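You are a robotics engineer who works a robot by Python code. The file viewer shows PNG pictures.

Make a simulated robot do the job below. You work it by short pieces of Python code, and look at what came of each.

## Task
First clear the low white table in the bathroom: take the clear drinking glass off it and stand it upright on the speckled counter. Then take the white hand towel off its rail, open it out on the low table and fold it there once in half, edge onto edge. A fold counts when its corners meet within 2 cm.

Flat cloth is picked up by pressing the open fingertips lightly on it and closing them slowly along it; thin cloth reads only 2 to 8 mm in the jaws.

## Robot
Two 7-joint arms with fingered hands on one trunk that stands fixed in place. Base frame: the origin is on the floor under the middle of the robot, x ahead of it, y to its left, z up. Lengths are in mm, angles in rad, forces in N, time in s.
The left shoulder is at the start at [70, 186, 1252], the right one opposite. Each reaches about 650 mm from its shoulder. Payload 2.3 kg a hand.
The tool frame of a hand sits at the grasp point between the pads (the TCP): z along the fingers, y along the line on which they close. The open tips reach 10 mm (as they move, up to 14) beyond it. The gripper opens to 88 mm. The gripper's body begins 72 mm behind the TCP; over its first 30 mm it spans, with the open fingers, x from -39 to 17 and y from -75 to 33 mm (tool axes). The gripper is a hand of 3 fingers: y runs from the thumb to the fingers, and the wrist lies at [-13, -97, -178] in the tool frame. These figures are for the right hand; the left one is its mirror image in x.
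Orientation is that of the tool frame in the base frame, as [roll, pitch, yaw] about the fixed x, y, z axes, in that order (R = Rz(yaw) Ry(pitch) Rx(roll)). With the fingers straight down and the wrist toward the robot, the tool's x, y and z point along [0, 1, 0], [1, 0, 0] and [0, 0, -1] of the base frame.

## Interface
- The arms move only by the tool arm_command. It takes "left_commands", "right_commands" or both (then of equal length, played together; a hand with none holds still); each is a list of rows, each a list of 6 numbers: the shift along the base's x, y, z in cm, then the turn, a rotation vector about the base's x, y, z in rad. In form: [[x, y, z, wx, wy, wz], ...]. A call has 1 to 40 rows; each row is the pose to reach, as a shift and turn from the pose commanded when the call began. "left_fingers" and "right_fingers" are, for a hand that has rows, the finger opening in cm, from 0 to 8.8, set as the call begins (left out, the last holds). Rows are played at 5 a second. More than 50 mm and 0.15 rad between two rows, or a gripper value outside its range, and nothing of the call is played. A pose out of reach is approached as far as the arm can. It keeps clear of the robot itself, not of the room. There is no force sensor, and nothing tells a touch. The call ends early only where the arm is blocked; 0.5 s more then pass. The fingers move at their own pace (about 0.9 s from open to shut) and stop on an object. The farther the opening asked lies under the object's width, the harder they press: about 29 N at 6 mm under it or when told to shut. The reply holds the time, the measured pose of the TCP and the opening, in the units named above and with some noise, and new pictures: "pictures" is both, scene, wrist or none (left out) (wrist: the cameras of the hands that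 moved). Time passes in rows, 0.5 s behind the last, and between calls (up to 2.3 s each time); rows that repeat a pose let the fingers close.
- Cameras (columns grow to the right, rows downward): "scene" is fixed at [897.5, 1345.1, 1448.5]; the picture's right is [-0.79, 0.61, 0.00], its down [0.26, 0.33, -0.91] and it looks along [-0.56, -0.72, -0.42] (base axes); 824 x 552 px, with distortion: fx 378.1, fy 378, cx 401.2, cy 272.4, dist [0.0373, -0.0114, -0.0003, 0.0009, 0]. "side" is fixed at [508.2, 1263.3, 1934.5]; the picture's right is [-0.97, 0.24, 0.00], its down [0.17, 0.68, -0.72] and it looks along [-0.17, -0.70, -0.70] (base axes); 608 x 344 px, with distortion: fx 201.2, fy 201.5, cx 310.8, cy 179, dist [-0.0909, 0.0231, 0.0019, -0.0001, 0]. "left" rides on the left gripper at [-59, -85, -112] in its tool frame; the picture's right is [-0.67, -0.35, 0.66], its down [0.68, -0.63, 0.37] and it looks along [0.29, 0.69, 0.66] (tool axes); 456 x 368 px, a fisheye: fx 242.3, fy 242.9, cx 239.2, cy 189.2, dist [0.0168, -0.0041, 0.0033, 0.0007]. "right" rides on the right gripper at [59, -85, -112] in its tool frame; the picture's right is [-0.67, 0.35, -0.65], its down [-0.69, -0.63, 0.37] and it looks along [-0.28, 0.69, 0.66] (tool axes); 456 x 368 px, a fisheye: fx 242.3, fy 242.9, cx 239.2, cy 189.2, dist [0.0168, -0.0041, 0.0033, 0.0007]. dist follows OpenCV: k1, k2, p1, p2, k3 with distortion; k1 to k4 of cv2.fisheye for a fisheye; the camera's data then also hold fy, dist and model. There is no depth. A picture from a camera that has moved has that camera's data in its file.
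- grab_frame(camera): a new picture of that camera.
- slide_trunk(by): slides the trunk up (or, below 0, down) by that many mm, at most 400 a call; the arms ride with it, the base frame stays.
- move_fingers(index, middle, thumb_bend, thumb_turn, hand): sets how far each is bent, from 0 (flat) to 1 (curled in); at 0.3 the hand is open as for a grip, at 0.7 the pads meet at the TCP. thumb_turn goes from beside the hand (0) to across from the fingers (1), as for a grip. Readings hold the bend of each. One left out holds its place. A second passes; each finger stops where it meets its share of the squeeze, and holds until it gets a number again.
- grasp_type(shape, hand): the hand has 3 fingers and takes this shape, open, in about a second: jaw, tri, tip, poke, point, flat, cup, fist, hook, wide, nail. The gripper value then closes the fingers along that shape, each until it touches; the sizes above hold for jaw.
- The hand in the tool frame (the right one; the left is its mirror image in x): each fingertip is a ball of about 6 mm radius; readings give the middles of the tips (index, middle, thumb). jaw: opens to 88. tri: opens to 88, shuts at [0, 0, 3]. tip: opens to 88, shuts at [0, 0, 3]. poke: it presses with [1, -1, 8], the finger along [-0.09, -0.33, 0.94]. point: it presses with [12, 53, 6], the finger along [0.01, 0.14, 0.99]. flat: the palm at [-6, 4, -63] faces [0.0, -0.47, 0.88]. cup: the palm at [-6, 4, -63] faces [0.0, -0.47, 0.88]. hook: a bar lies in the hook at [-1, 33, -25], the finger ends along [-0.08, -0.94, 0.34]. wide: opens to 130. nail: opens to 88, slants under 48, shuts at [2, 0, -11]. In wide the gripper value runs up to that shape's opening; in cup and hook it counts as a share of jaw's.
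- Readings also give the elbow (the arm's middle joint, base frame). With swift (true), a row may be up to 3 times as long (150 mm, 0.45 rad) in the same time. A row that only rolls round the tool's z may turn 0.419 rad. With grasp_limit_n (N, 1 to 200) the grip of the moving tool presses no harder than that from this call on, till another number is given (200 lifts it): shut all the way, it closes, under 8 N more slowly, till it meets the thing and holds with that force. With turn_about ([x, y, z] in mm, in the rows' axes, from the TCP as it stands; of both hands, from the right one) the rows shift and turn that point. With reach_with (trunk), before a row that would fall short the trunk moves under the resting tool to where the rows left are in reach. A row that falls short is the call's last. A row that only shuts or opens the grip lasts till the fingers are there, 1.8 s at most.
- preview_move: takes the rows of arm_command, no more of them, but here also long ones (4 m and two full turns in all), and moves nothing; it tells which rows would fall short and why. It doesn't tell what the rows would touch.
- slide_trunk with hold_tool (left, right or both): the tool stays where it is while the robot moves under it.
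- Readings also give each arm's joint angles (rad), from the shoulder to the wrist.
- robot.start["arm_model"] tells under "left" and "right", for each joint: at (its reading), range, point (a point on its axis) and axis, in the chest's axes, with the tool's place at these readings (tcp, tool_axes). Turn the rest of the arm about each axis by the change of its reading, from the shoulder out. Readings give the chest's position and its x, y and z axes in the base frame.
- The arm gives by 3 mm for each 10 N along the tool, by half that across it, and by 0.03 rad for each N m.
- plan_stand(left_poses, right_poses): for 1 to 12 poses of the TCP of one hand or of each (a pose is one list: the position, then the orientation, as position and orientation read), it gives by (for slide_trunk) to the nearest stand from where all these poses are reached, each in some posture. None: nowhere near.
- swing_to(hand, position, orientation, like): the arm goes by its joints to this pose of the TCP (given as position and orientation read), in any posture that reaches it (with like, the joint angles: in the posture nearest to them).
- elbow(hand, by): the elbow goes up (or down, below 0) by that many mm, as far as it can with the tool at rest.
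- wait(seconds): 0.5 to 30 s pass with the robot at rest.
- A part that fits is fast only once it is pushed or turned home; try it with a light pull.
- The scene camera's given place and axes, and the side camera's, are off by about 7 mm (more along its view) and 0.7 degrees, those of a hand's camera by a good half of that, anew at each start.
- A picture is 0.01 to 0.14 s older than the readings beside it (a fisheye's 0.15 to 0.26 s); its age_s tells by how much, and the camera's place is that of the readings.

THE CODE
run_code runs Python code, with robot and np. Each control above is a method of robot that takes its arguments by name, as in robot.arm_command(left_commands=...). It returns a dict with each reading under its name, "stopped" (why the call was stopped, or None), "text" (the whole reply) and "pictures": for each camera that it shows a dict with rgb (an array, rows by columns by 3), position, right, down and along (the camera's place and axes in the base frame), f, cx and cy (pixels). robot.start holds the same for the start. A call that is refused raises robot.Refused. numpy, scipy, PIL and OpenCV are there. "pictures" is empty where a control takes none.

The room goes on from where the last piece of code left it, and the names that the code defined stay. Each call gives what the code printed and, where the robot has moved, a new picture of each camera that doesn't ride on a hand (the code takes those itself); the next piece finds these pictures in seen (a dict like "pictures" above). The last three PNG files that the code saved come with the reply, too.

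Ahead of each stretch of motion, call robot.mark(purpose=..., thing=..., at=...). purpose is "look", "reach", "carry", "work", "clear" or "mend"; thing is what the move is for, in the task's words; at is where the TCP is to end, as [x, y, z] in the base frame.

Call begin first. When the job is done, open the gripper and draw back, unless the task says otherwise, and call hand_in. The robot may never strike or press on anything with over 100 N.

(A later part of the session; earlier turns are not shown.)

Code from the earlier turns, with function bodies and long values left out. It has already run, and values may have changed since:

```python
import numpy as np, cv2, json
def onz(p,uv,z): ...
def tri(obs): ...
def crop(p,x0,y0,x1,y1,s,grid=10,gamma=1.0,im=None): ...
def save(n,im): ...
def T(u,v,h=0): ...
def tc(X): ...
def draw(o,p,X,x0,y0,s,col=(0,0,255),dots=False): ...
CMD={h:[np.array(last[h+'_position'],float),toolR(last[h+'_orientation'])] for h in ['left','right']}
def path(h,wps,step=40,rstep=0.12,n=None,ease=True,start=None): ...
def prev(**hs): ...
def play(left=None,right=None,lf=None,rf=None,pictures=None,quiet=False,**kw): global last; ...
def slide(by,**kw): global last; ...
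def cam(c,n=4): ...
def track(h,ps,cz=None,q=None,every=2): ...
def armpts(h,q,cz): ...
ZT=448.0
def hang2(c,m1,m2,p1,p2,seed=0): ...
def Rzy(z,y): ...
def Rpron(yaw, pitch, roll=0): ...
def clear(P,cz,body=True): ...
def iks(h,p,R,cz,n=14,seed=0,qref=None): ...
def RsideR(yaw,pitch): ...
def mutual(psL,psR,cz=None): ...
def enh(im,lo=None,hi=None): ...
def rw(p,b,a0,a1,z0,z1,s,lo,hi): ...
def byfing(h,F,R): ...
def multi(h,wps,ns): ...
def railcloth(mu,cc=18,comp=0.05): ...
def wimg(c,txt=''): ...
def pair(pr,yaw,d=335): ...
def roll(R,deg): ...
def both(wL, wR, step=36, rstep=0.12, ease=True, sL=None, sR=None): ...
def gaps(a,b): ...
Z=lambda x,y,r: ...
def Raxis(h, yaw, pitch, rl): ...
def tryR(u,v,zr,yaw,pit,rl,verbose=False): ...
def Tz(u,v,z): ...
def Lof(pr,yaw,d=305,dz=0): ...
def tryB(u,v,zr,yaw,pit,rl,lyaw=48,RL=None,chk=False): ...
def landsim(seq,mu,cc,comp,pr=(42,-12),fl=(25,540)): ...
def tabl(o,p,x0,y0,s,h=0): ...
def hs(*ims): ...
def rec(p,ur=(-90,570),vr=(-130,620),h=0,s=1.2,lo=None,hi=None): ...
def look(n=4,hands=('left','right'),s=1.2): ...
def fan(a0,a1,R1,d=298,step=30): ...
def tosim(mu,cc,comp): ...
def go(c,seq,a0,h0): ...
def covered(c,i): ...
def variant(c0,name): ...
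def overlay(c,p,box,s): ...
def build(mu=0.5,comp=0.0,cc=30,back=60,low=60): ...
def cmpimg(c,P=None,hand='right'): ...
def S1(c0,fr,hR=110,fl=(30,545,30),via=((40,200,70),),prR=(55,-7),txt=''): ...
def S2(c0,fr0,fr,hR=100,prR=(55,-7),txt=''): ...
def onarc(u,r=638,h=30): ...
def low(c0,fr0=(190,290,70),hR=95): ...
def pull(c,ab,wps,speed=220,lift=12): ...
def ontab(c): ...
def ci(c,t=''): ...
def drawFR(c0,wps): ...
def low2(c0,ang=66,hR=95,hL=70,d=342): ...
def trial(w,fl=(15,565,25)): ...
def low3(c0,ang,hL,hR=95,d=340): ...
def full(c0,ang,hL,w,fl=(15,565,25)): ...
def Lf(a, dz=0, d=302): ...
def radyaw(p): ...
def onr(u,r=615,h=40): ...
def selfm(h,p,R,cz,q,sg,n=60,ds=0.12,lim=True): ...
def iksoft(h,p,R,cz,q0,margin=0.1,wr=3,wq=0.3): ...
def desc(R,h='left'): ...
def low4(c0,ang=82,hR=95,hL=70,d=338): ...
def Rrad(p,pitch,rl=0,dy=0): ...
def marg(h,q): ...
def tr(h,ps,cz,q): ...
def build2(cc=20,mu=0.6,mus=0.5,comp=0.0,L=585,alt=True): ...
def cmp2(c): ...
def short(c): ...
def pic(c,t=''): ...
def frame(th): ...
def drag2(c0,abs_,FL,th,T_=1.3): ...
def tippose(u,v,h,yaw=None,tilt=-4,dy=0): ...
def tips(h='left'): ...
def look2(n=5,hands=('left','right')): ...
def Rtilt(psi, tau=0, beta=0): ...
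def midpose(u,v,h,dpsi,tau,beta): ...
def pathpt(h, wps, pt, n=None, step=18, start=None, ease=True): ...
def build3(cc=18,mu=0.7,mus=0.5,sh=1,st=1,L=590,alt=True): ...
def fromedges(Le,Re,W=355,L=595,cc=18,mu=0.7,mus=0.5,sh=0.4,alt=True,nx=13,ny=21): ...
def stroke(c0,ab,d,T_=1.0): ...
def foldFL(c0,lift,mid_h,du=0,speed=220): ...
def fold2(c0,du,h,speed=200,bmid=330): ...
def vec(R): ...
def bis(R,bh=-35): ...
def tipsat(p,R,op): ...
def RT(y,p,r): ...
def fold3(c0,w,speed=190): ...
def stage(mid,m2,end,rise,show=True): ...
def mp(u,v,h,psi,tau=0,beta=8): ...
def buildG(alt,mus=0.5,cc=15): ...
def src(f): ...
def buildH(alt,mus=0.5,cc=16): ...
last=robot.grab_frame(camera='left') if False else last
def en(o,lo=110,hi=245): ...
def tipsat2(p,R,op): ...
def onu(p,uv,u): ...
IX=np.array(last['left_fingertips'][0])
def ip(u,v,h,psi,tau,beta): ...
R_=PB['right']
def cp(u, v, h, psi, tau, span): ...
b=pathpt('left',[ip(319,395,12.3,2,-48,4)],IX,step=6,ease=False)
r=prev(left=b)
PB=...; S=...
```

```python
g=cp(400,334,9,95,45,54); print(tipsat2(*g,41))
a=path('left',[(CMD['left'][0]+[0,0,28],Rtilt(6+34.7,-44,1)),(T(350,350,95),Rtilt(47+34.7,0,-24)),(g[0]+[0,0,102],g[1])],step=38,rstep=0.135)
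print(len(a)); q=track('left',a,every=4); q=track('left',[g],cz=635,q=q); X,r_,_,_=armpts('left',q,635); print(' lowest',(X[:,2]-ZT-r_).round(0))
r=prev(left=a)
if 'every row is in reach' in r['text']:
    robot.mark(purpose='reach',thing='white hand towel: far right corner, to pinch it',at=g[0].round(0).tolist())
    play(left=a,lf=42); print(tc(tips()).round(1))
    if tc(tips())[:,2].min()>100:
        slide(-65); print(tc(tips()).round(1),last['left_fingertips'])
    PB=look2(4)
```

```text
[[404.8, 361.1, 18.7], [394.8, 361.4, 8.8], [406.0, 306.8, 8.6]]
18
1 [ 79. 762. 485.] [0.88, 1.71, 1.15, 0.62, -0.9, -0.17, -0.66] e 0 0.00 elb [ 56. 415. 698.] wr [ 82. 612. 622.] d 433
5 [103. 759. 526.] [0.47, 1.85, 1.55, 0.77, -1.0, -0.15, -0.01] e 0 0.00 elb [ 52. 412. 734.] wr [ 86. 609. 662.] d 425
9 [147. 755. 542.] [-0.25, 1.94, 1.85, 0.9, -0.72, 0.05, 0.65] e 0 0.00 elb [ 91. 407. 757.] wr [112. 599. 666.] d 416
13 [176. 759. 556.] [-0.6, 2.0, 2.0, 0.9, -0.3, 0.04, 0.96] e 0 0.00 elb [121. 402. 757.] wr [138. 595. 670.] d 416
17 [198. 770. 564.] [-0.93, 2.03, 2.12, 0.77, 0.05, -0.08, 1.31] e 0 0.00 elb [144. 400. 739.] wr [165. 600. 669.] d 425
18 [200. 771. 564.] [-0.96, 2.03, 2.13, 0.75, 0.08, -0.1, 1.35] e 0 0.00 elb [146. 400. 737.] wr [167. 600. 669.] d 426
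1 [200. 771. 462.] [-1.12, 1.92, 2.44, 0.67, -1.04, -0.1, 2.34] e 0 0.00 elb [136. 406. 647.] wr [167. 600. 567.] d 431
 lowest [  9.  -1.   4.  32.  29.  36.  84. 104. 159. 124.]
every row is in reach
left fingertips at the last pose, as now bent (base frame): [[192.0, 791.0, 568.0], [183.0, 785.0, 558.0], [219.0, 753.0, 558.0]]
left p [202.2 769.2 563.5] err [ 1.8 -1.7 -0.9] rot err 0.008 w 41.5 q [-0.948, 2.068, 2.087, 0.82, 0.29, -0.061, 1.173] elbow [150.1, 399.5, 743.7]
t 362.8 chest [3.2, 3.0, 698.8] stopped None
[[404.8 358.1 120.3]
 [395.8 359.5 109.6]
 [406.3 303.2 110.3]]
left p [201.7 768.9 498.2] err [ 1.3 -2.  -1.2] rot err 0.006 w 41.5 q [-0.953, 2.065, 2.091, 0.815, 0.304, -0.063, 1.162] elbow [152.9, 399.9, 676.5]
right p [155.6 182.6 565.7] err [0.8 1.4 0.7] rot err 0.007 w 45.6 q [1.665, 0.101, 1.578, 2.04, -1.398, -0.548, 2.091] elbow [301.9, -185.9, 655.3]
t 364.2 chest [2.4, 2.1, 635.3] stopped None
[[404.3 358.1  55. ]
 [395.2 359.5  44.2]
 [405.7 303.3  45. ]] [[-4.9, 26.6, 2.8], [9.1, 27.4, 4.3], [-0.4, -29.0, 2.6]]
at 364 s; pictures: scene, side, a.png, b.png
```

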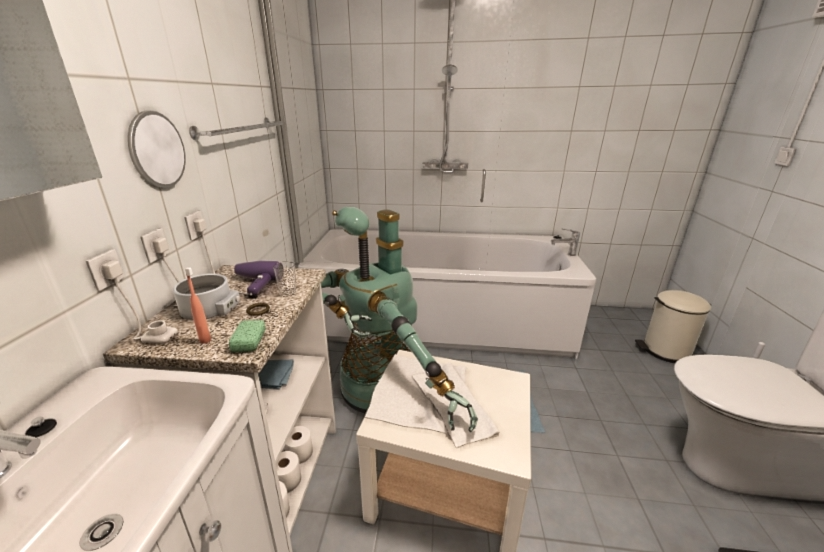

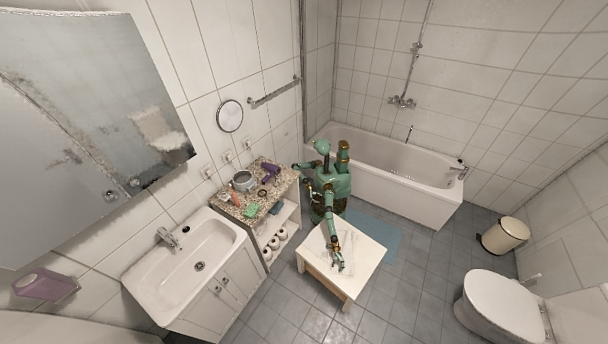

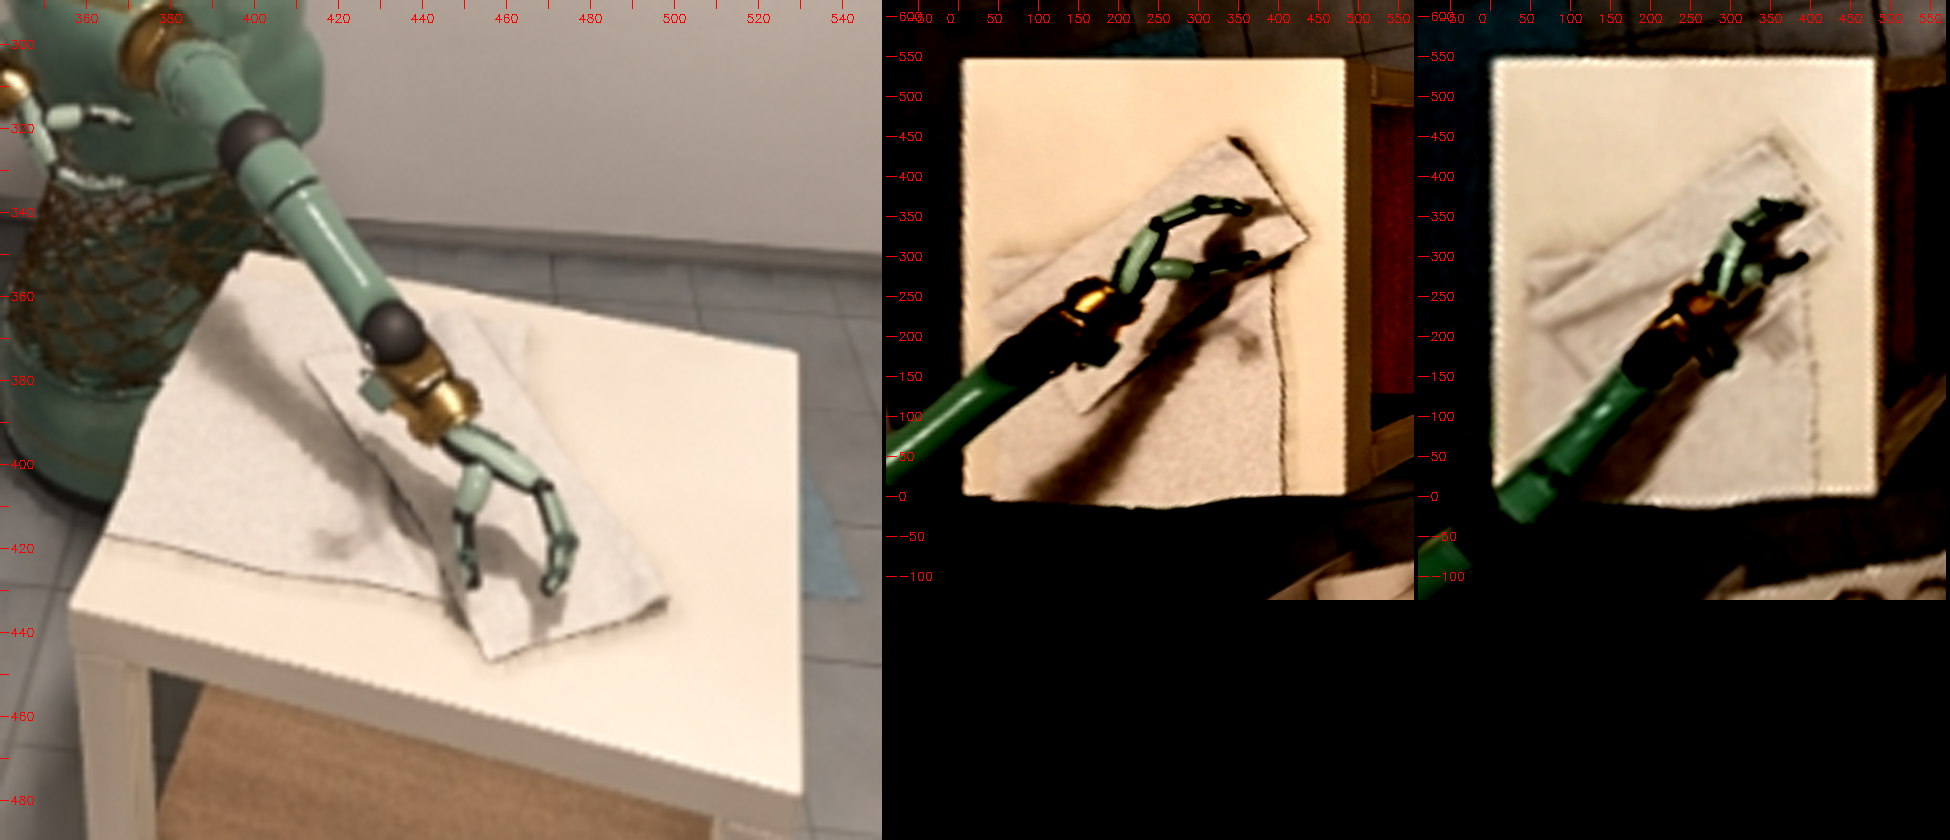

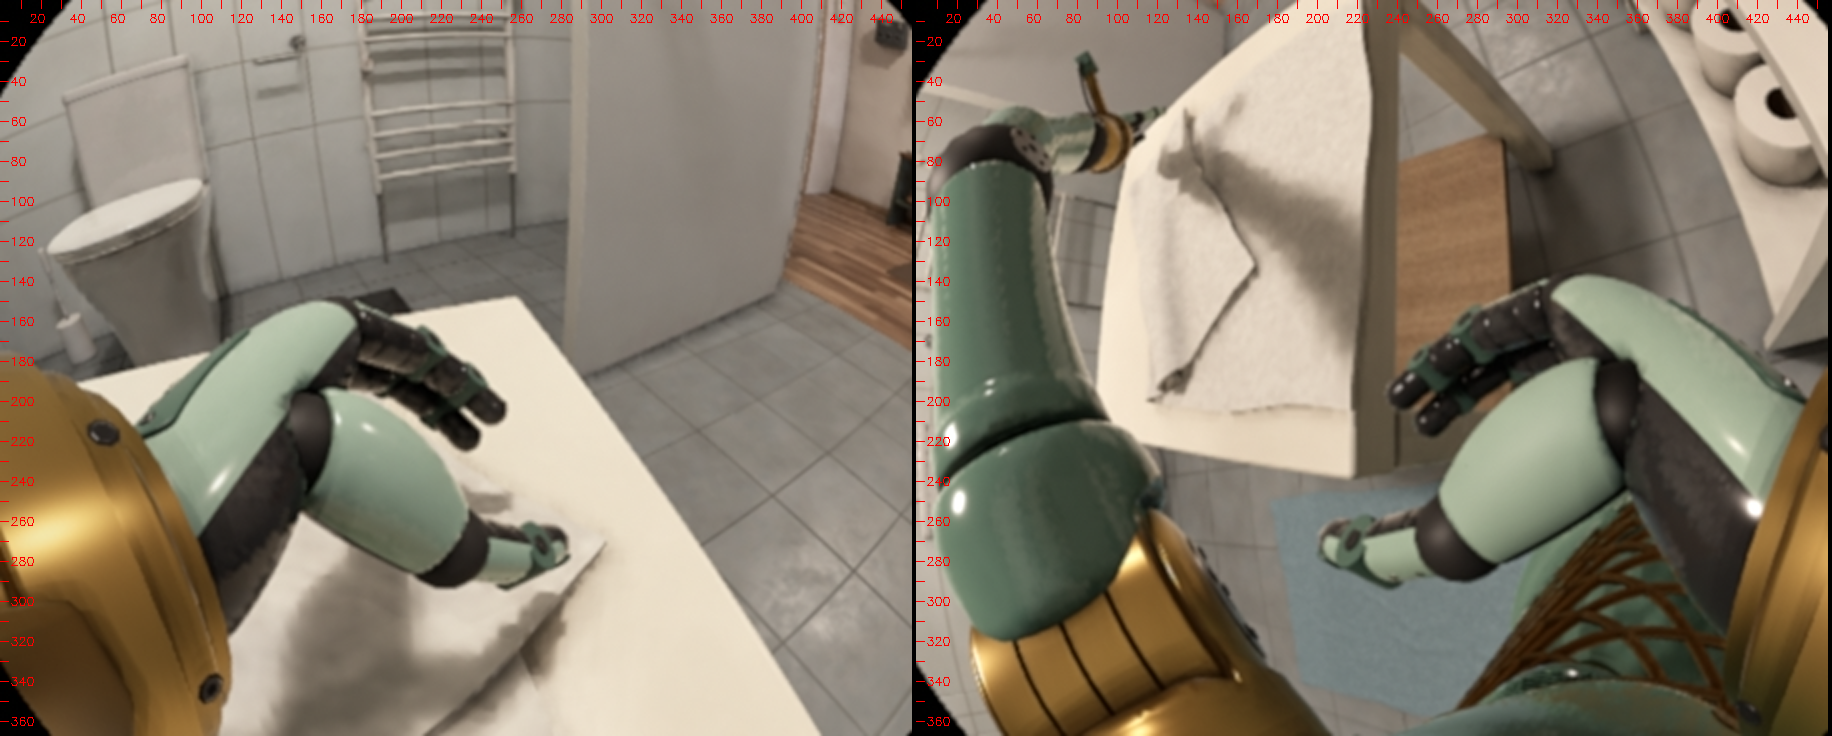

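```python
L=PB['left']; S=PB['scene']; x0,y0,s=200,200,6
X,res=tri([(S,(455.8,447)),(L,(302,269.5))]); print(tc(X),res,tc(onz(L,(302,269.5),ZT+4)))
for uv in [(280,298),(259,325),(258,338),(275,366),(245,235),(280,257)]: print(uv,tc(onz(L,uv,ZT+5)).round(0))
o=enh(crop(L,x0,y0,340,368,s),110,240)
draw(o,L,np.array([T(406,307,5),T(395,361,5)]),x0,y0,s,col=(255,0,0),dots=True)
draw(o,L,np.array([T(408,312,5),T(398,367,5)]),x0,y0,s,col=(0,0,255),dots=True)
save('a.png',o)
```

```text
[440.  325.5   6. ] [array([ 0.3, -0.1]), array([0.8, 0.8])] [440.6 327.6   4. ]
(280, 298) [414. 309.   5.]
(259, 325) [393. 293.   5.]
(258, 338) [389. 285.   5.]
(275, 366) [393. 263.   5.]
(245, 235) [408. 378.   5.]
(280, 257) [428. 345.   5.]
at 364 s; pictures: a.png
```

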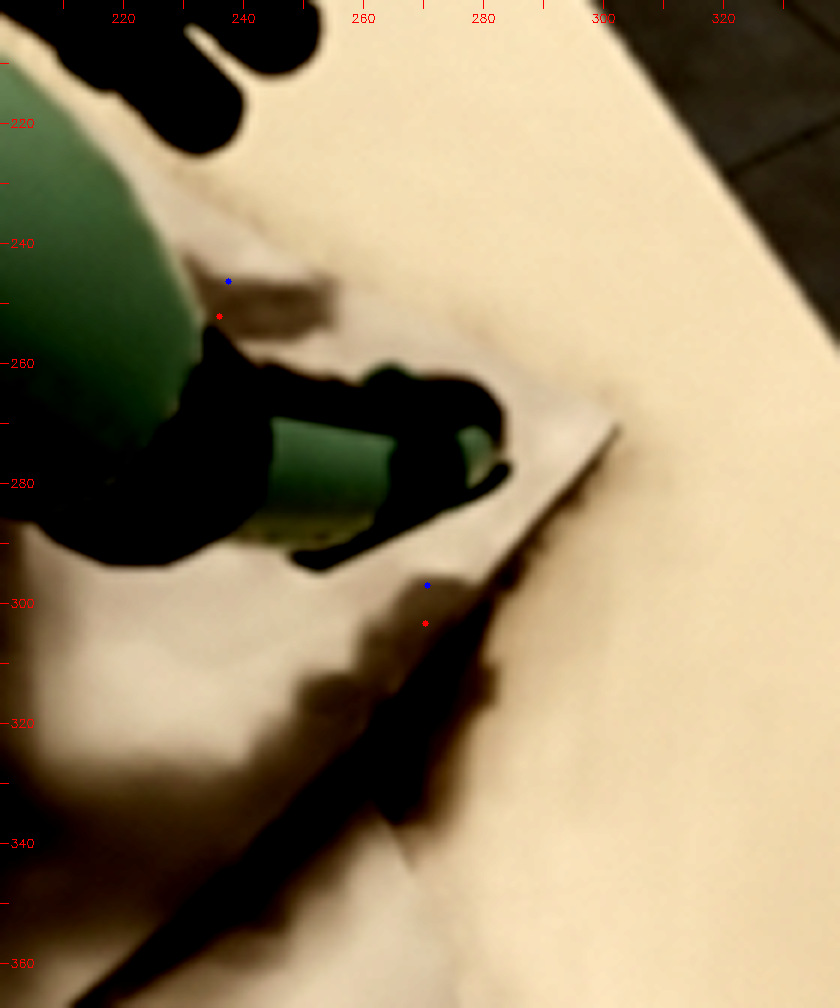

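```python
def cp2(u,v,h,psi,tau,beta):
    R=Rtilt(psi+34.7,tau,beta); return (T(u,v,h)-R@np.array([4.4,-0.6,3.4]),R)
g=cp2(403.5,342,9.2,99,45,-7.7)
dn=path('left',[(g[0]+[0,0,10],g[1]),g],step=14)
cl=[cp2(403.5,342-0.2*i,9.0,99,45,b_) for i,b_ in enumerate([-7.7,-8.2,-9,-10,-11.3,-13,-14.5,-15,-15])]
track('left',dn+cl,every=5); r=prev(left=dn+cl)
if 'every row is in reach' in r['text']:
    play(left=dn); t_=tc(tips()); print(t_.round(1),last['left_fingertips'])
    L=cam('left',1); save('c.png',enh(crop(L,180,160,350,340,5),70,240))
    if abs(t_[2,2]-t_[1,2])<3 and t_[1:,2].max()<13.5 and np.linalg.norm(t_[2,:2]-[408,313.5])<4.5:
        play(left=cl,lf=0); print(tc(tips()).round(1),last['left_bend'])
    PB=look2(1,hands=('left',))
```

```text
1 [200. 773. 495.] [-1.09, 2.02, 2.15, 0.7, 0.33, -0.12, 1.21] e 0 0.00 elb [150. 400. 662.] wr [169. 602. 599.] d 429
6 [198. 779. 463.] [-1.12, 1.9, 2.54, 0.64, -1.26, -0.21, 2.5] e 6 0.01 elb [134. 407. 646.] wr [174. 600. 567.] d 432
11 [199. 778. 463.] [-1.12, 1.93, 2.54, 0.71, -1.75, -0.27, 2.95] e 7 0.01 elb [140. 405. 648.] wr [181. 593. 558.] d 428
14 [200. 777. 462.] [-1.12, 1.94, 2.54, 0.73, -1.79, -0.29, 2.97] e 7 0.02 elb [142. 404. 649.] wr [184. 591. 557.] d 428
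every row is in reach
left fingertips at the last pose, as now bent (base frame): [[188.0, 798.0, 469.0], [179.0, 794.0, 459.0], [222.0, 758.0, 452.0]]
left p [200.  777.7 465.2] err [ 1.7 -1.5  2.5] rot err 0.005 w 41.5 q [0.091, 1.545, 2.578, 0.586, -2.276, -0.595, 2.253] elbow [91.3, 413.9, 615.6]
t 368.1 chest [1.7, 0.9, 634.3] stopped None
[[406.1 366.4  22.3]
 [396.5 367.4  12.6]
 [412.6 313.8  12.7]] [[-4.9, 26.6, 2.8], [8.7, 27.7, 3.2], [-2.1, -27.2, 3.3]]
at 368 s; pictures: scene, side, c.png, a.png, b.png
```

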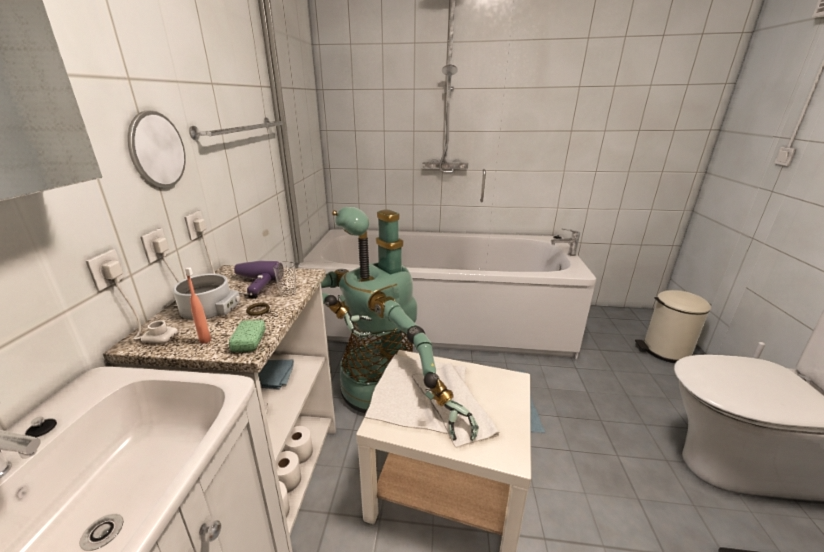

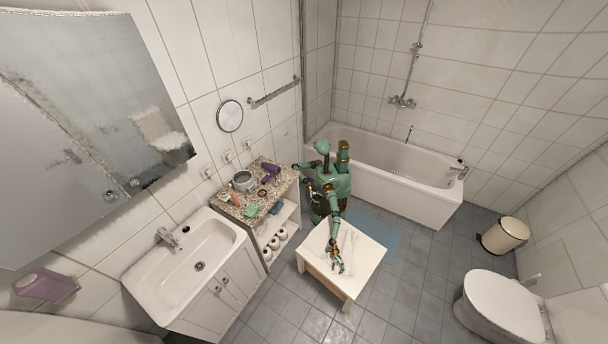

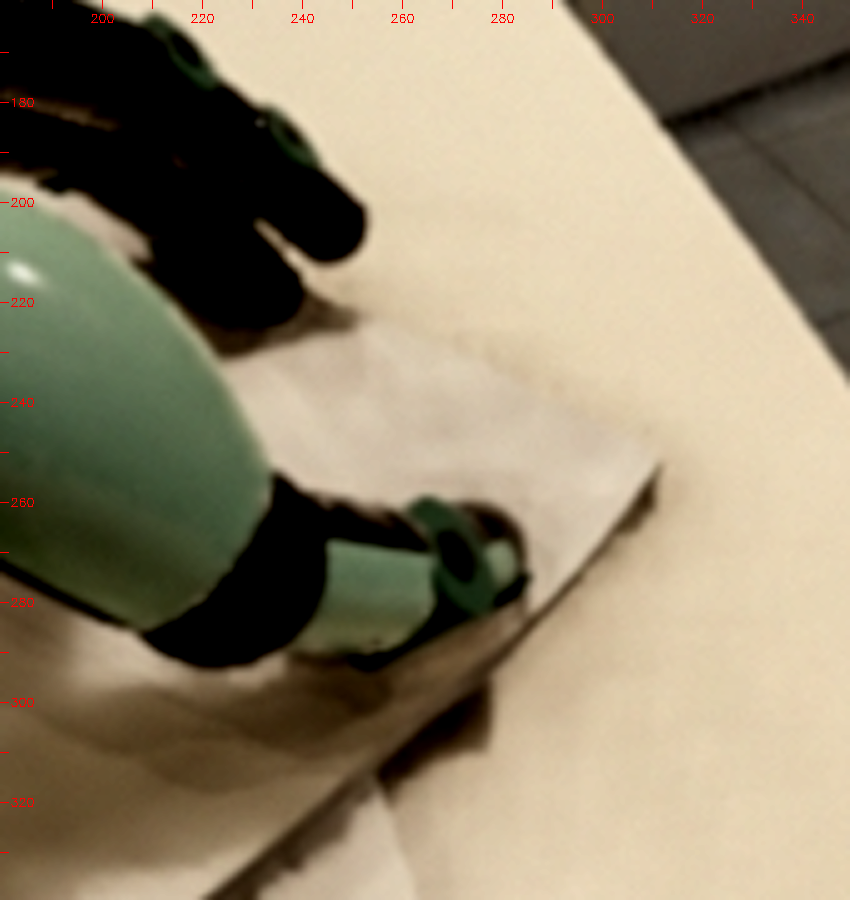

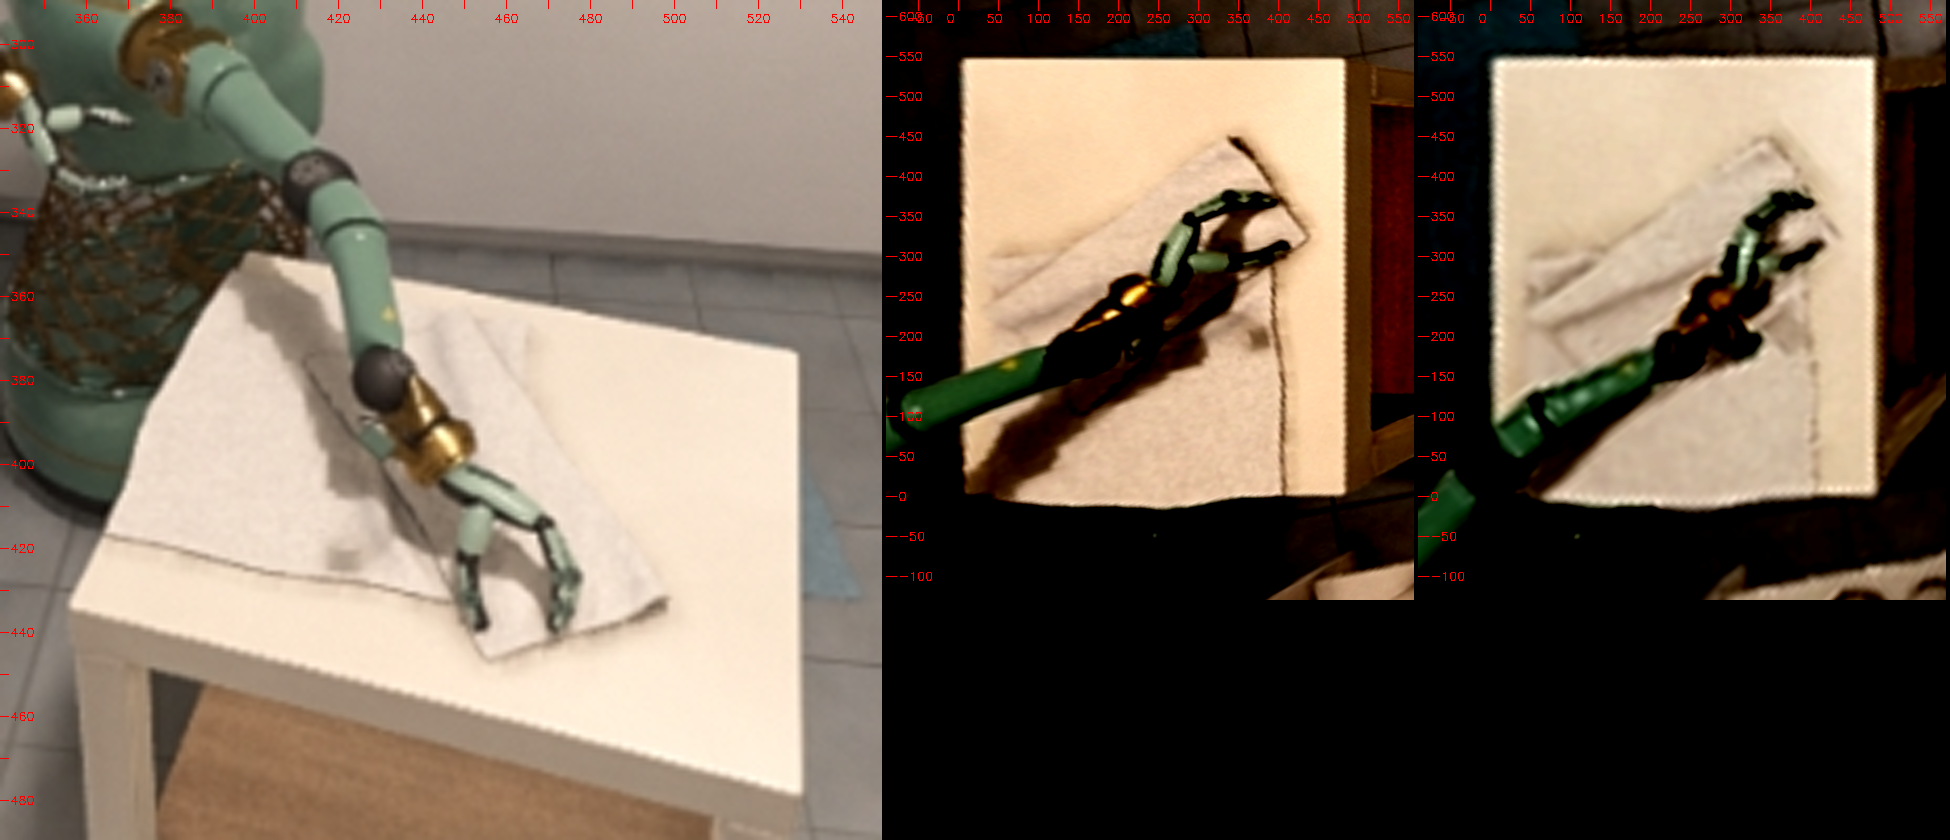

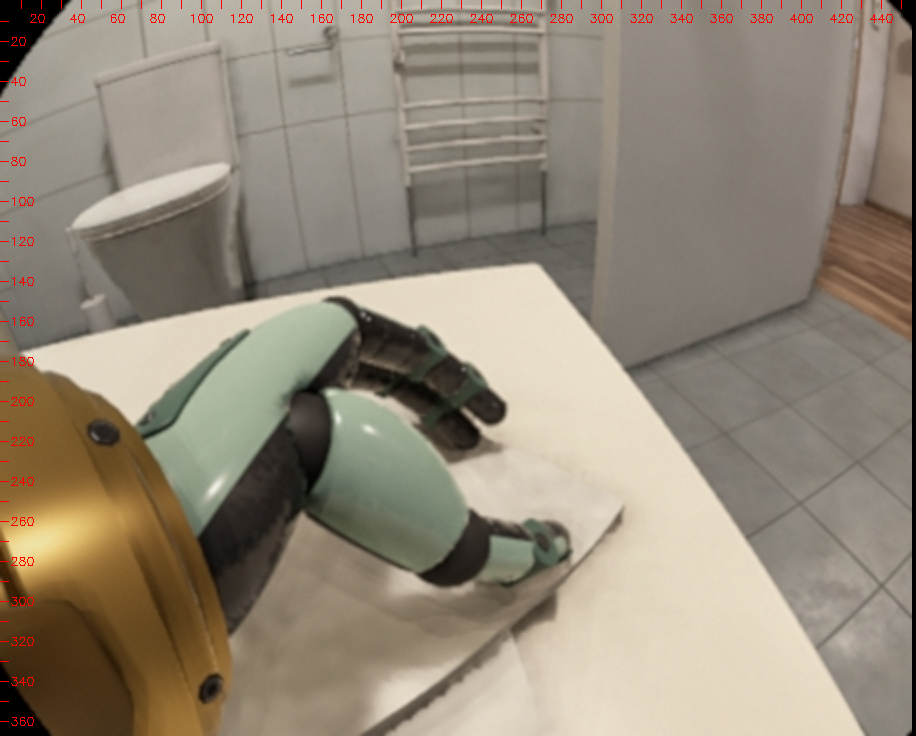

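```python
cl=[cp2(403,342-0.2*i,9.6,99,45,b_) for i,b_ in enumerate([-7.7,-8.2,-9,-10,-11.3,-13,-14,-14.5,-14.5])]
play(left=cl,lf=0); print(tc(tips()).round(1),last['left_bend'],last['left_fingertips'])
PB=look2(1,hands=('left',)); save('c.png',hs(enh(crop(PB['left'],180,160,350,340,5),60,240),enh(crop(PB['scene'],430,405,505,455,13),80,245)))
```

```text
left p [199.9 775.8 463.6] err [ 0.6 -1.4  0.5] rot err 0.009 w 0.0 q [0.051, 1.559, 2.52, 0.686, -2.492, -0.66, 2.494] elbow [87.1, 414.9, 619.0]
t 370.4 chest [1.5, 0.7, 634.2] stopped None
[[409.1 344.2  17.9]
 [398.5 343.3   9.9]
 [407.7 330.4  12.2]] [0.67, 0.71, 0.7, 1.0] [[-5.2, 5.4, 3.9], [7.9, 4.2, 2.0], [-1.2, -9.0, 2.8]]
at 371 s; pictures: scene, side, a.png, b.png, c.png
```

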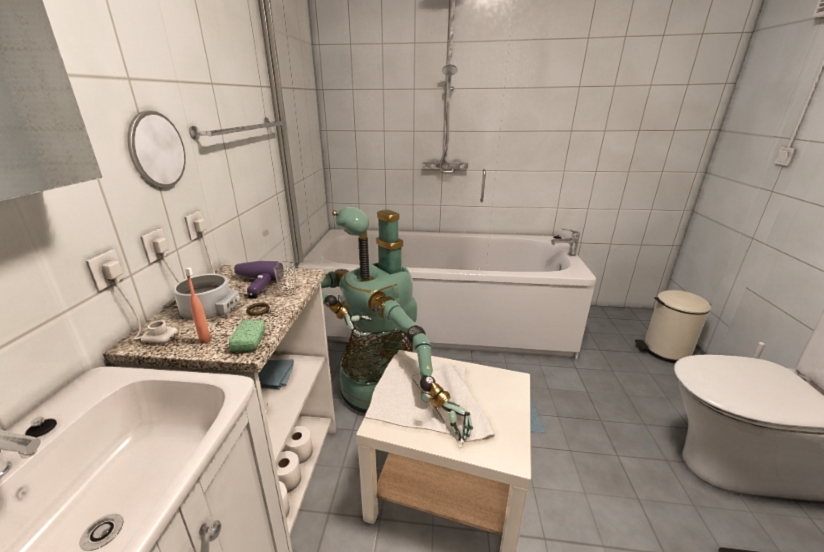

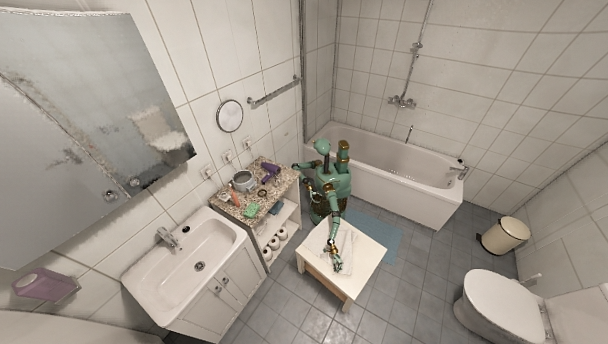

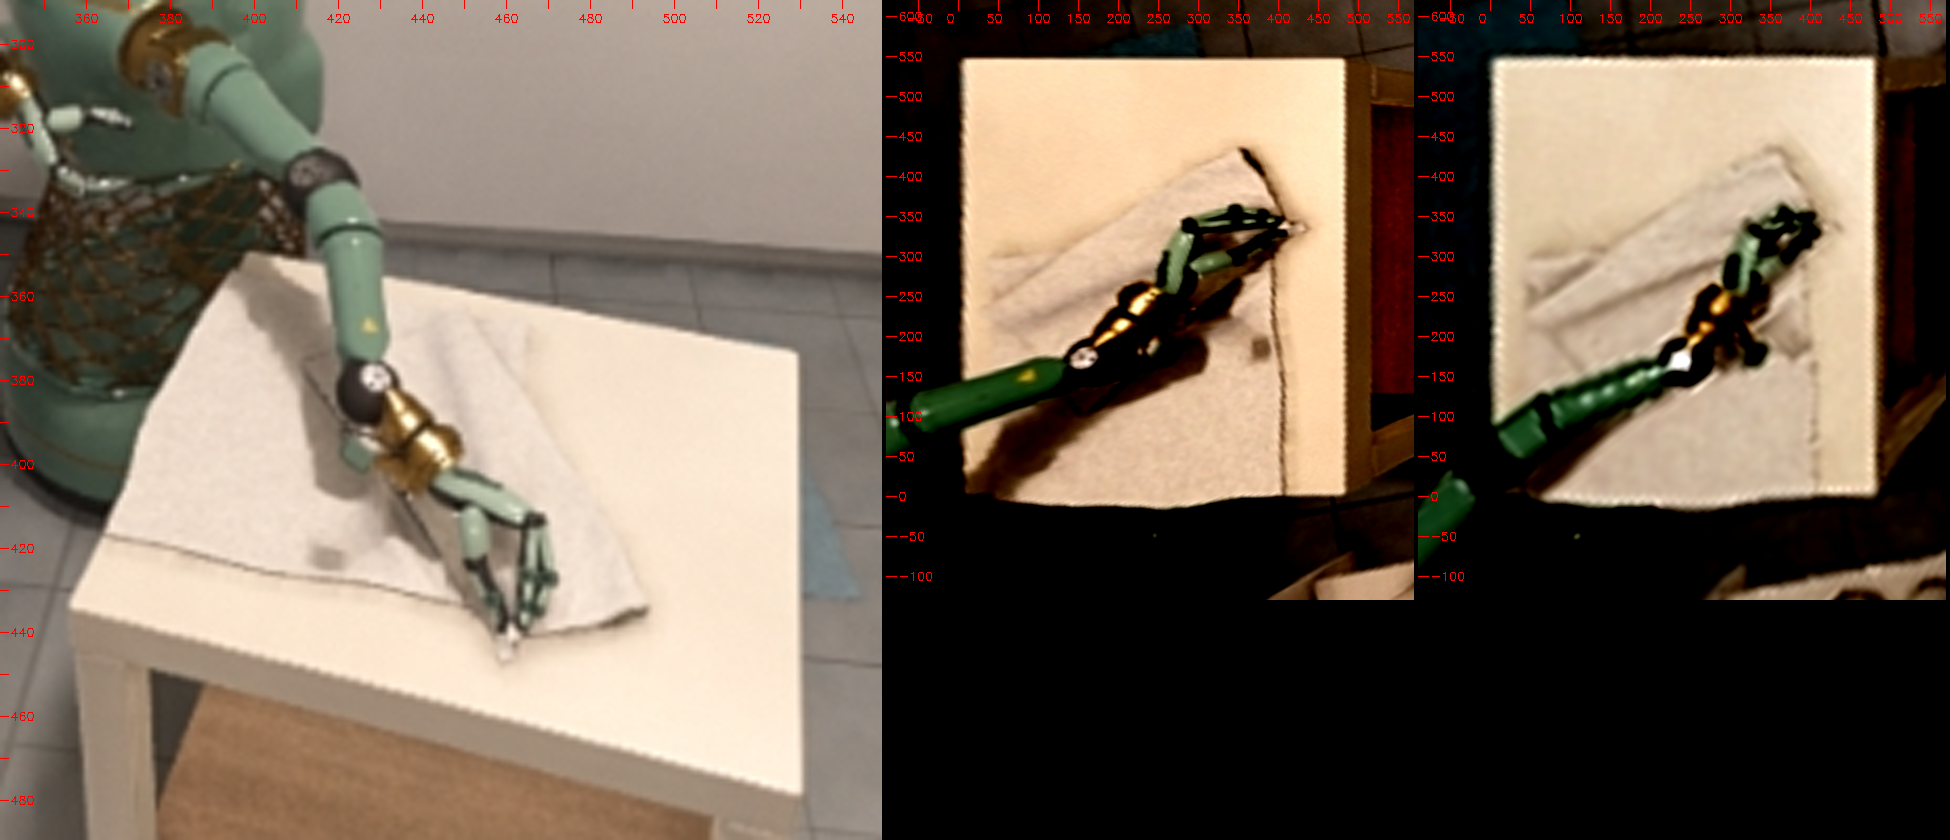

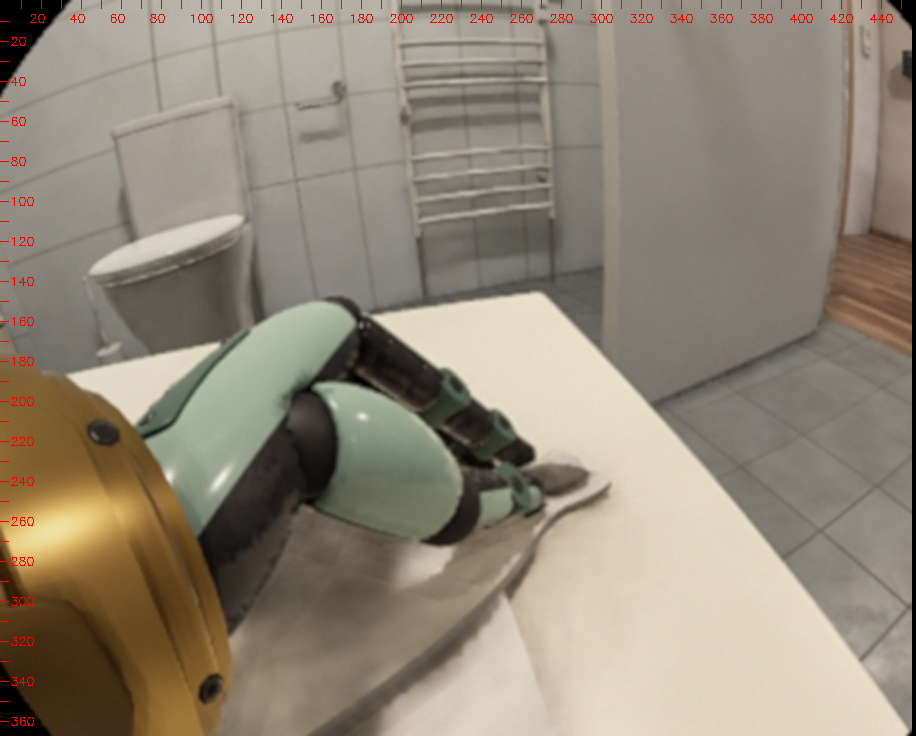

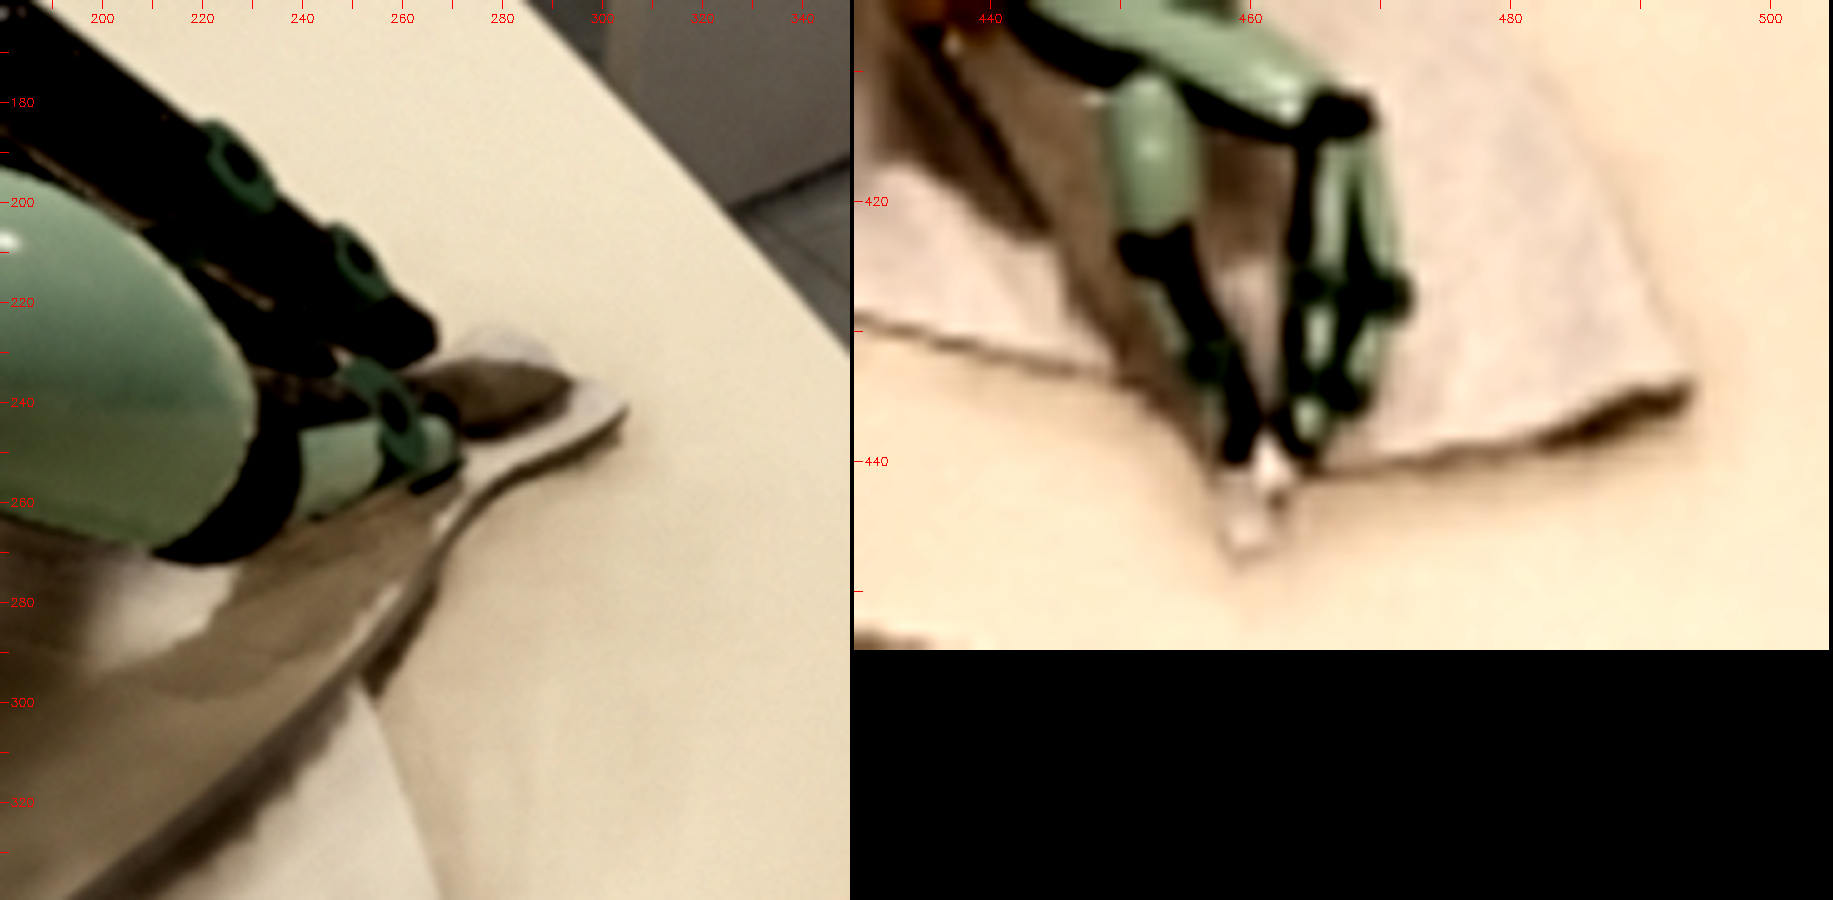

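```python
Rr=lambda psi,tau,beta: Rtilt(psi+34.7,tau,beta)
up1=path('left',[(T(392,350,38),Rr(97,45,-14)),(T(368,362,90),Rr(93,45,-14)),(T(360,340,150),Rr(88,47,-16))],step=20)
up2=path('left',[(T(365,275,210),Rr(80,50,-20)),(T(378,185,208),Rr(72,50,-20)),(T(386,122,160),Rr(67,47,-16)),(T(390,82,97),Rr(64,44,-12)),(T(391,62,50),Rr(63,42,-10))],step=30,start=up1[-1])
print(len(up1),len(up2)); track('left',up1+up2,every=3); r=prev(left=up1+up2)
```

```text
10 15
1 [194. 778. 470.] [0.02, 1.58, 2.5, 0.66, -2.42, -0.6, 2.46] e 0 0.00 elb [ 89. 415. 623.] wr [180. 596. 559.] d 431
4 [165. 778. 514.] [-0.09, 1.9, 2.0, 0.87, -2.12, -0.32, 2.76] e 0 0.00 elb [ 84. 409. 687.] wr [139. 598. 604.] d 418
7 [158. 768. 565.] [0.06, 2.08, 1.83, 1.03, -2.21, -0.22, 2.84] e 0 0.00 elb [ 71. 396. 727.] wr [118. 589. 651.] d 406
10 [163. 752. 598.] [0.17, 2.21, 1.81, 1.17, -2.32, -0.23, 2.86] e 0 0.00 elb [ 56. 383. 753.] wr [113. 573. 679.] d 392
13 [192. 717. 652.] [0.26, 2.41, 1.89, 1.39, -2.42, -0.27, 2.85] e 0 0.00 elb [ 37. 355. 786.] wr [121. 539. 722.] d 368
16 [249. 654. 657.] [0.36, 2.5, 2.05, 1.71, -2.55, -0.45, 2.88] e 0 0.00 elb [ 21. 340. 798.] wr [154. 487. 722.] d 324
19 [300. 598. 623.] [0.3, 2.47, 2.2, 1.9, -2.55, -0.6, 2.92] e 0 0.00 elb [ 33. 342. 799.] wr [191. 445. 700.] d 294
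22 [332. 561. 553.] [0.22, 2.29, 2.29, 1.99, -2.62, -0.77, 2.97] e 0 0.00 elb [ 55. 370. 772.] wr [219. 421. 648.] d 279
25 [347. 542. 498.] [0.15, 2.1, 2.35, 1.99, -2.69, -0.89, 2.97] e 0 0.00 elb [ 71. 392. 736.] wr [235. 408. 603.] d 279
every row is in reach
left fingertips at the last pose, as now bent (base frame): [[355.0, 546.0, 498.0], [346.0, 544.0, 492.0], [354.0, 532.0, 494.0]]
at 371 s; pictures: scene, side
```

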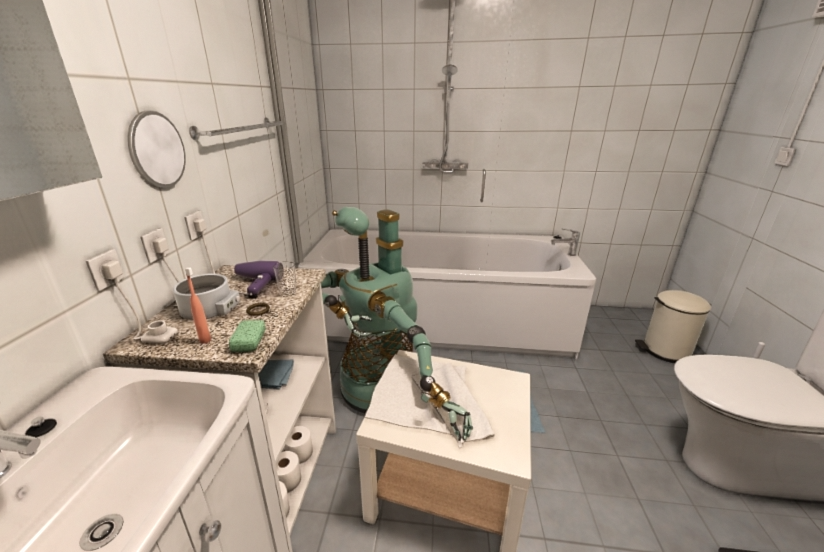

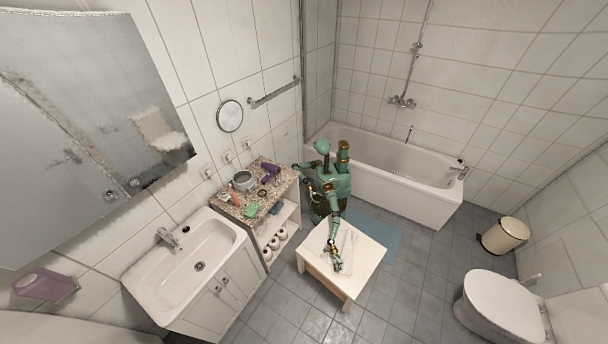

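```python
robot.mark(purpose='work',thing='white hand towel: fold the far right corner onto the near one',at=T(390,55,28).round(0).tolist())
play(left=up1); print(tc(tips()).round(1),last['left_bend'])
PB=look2(2); save('c.png',enh(crop(PB['scene'],400,345,505,455,9),100,245))
```

```text
left p [165.  751.4 598.4] err [ 1.9 -1.1  0.4] rot err 0.006 w 0.0 q [0.387, 2.204, 1.852, 1.215, -2.253, -0.367, 2.588] elbow [29.0, 380.0, 741.3]
t 373.9 chest [1.8, 2.7, 633.1] stopped None
[[367.5 342.7 153. ]
 [357.9 342.4 145.8]
 [364.1 328.8 147.6]] [0.67, 0.71, 0.7, 1.0]
at 374 s; pictures: scene, side, a.png, b.png, c.png
```

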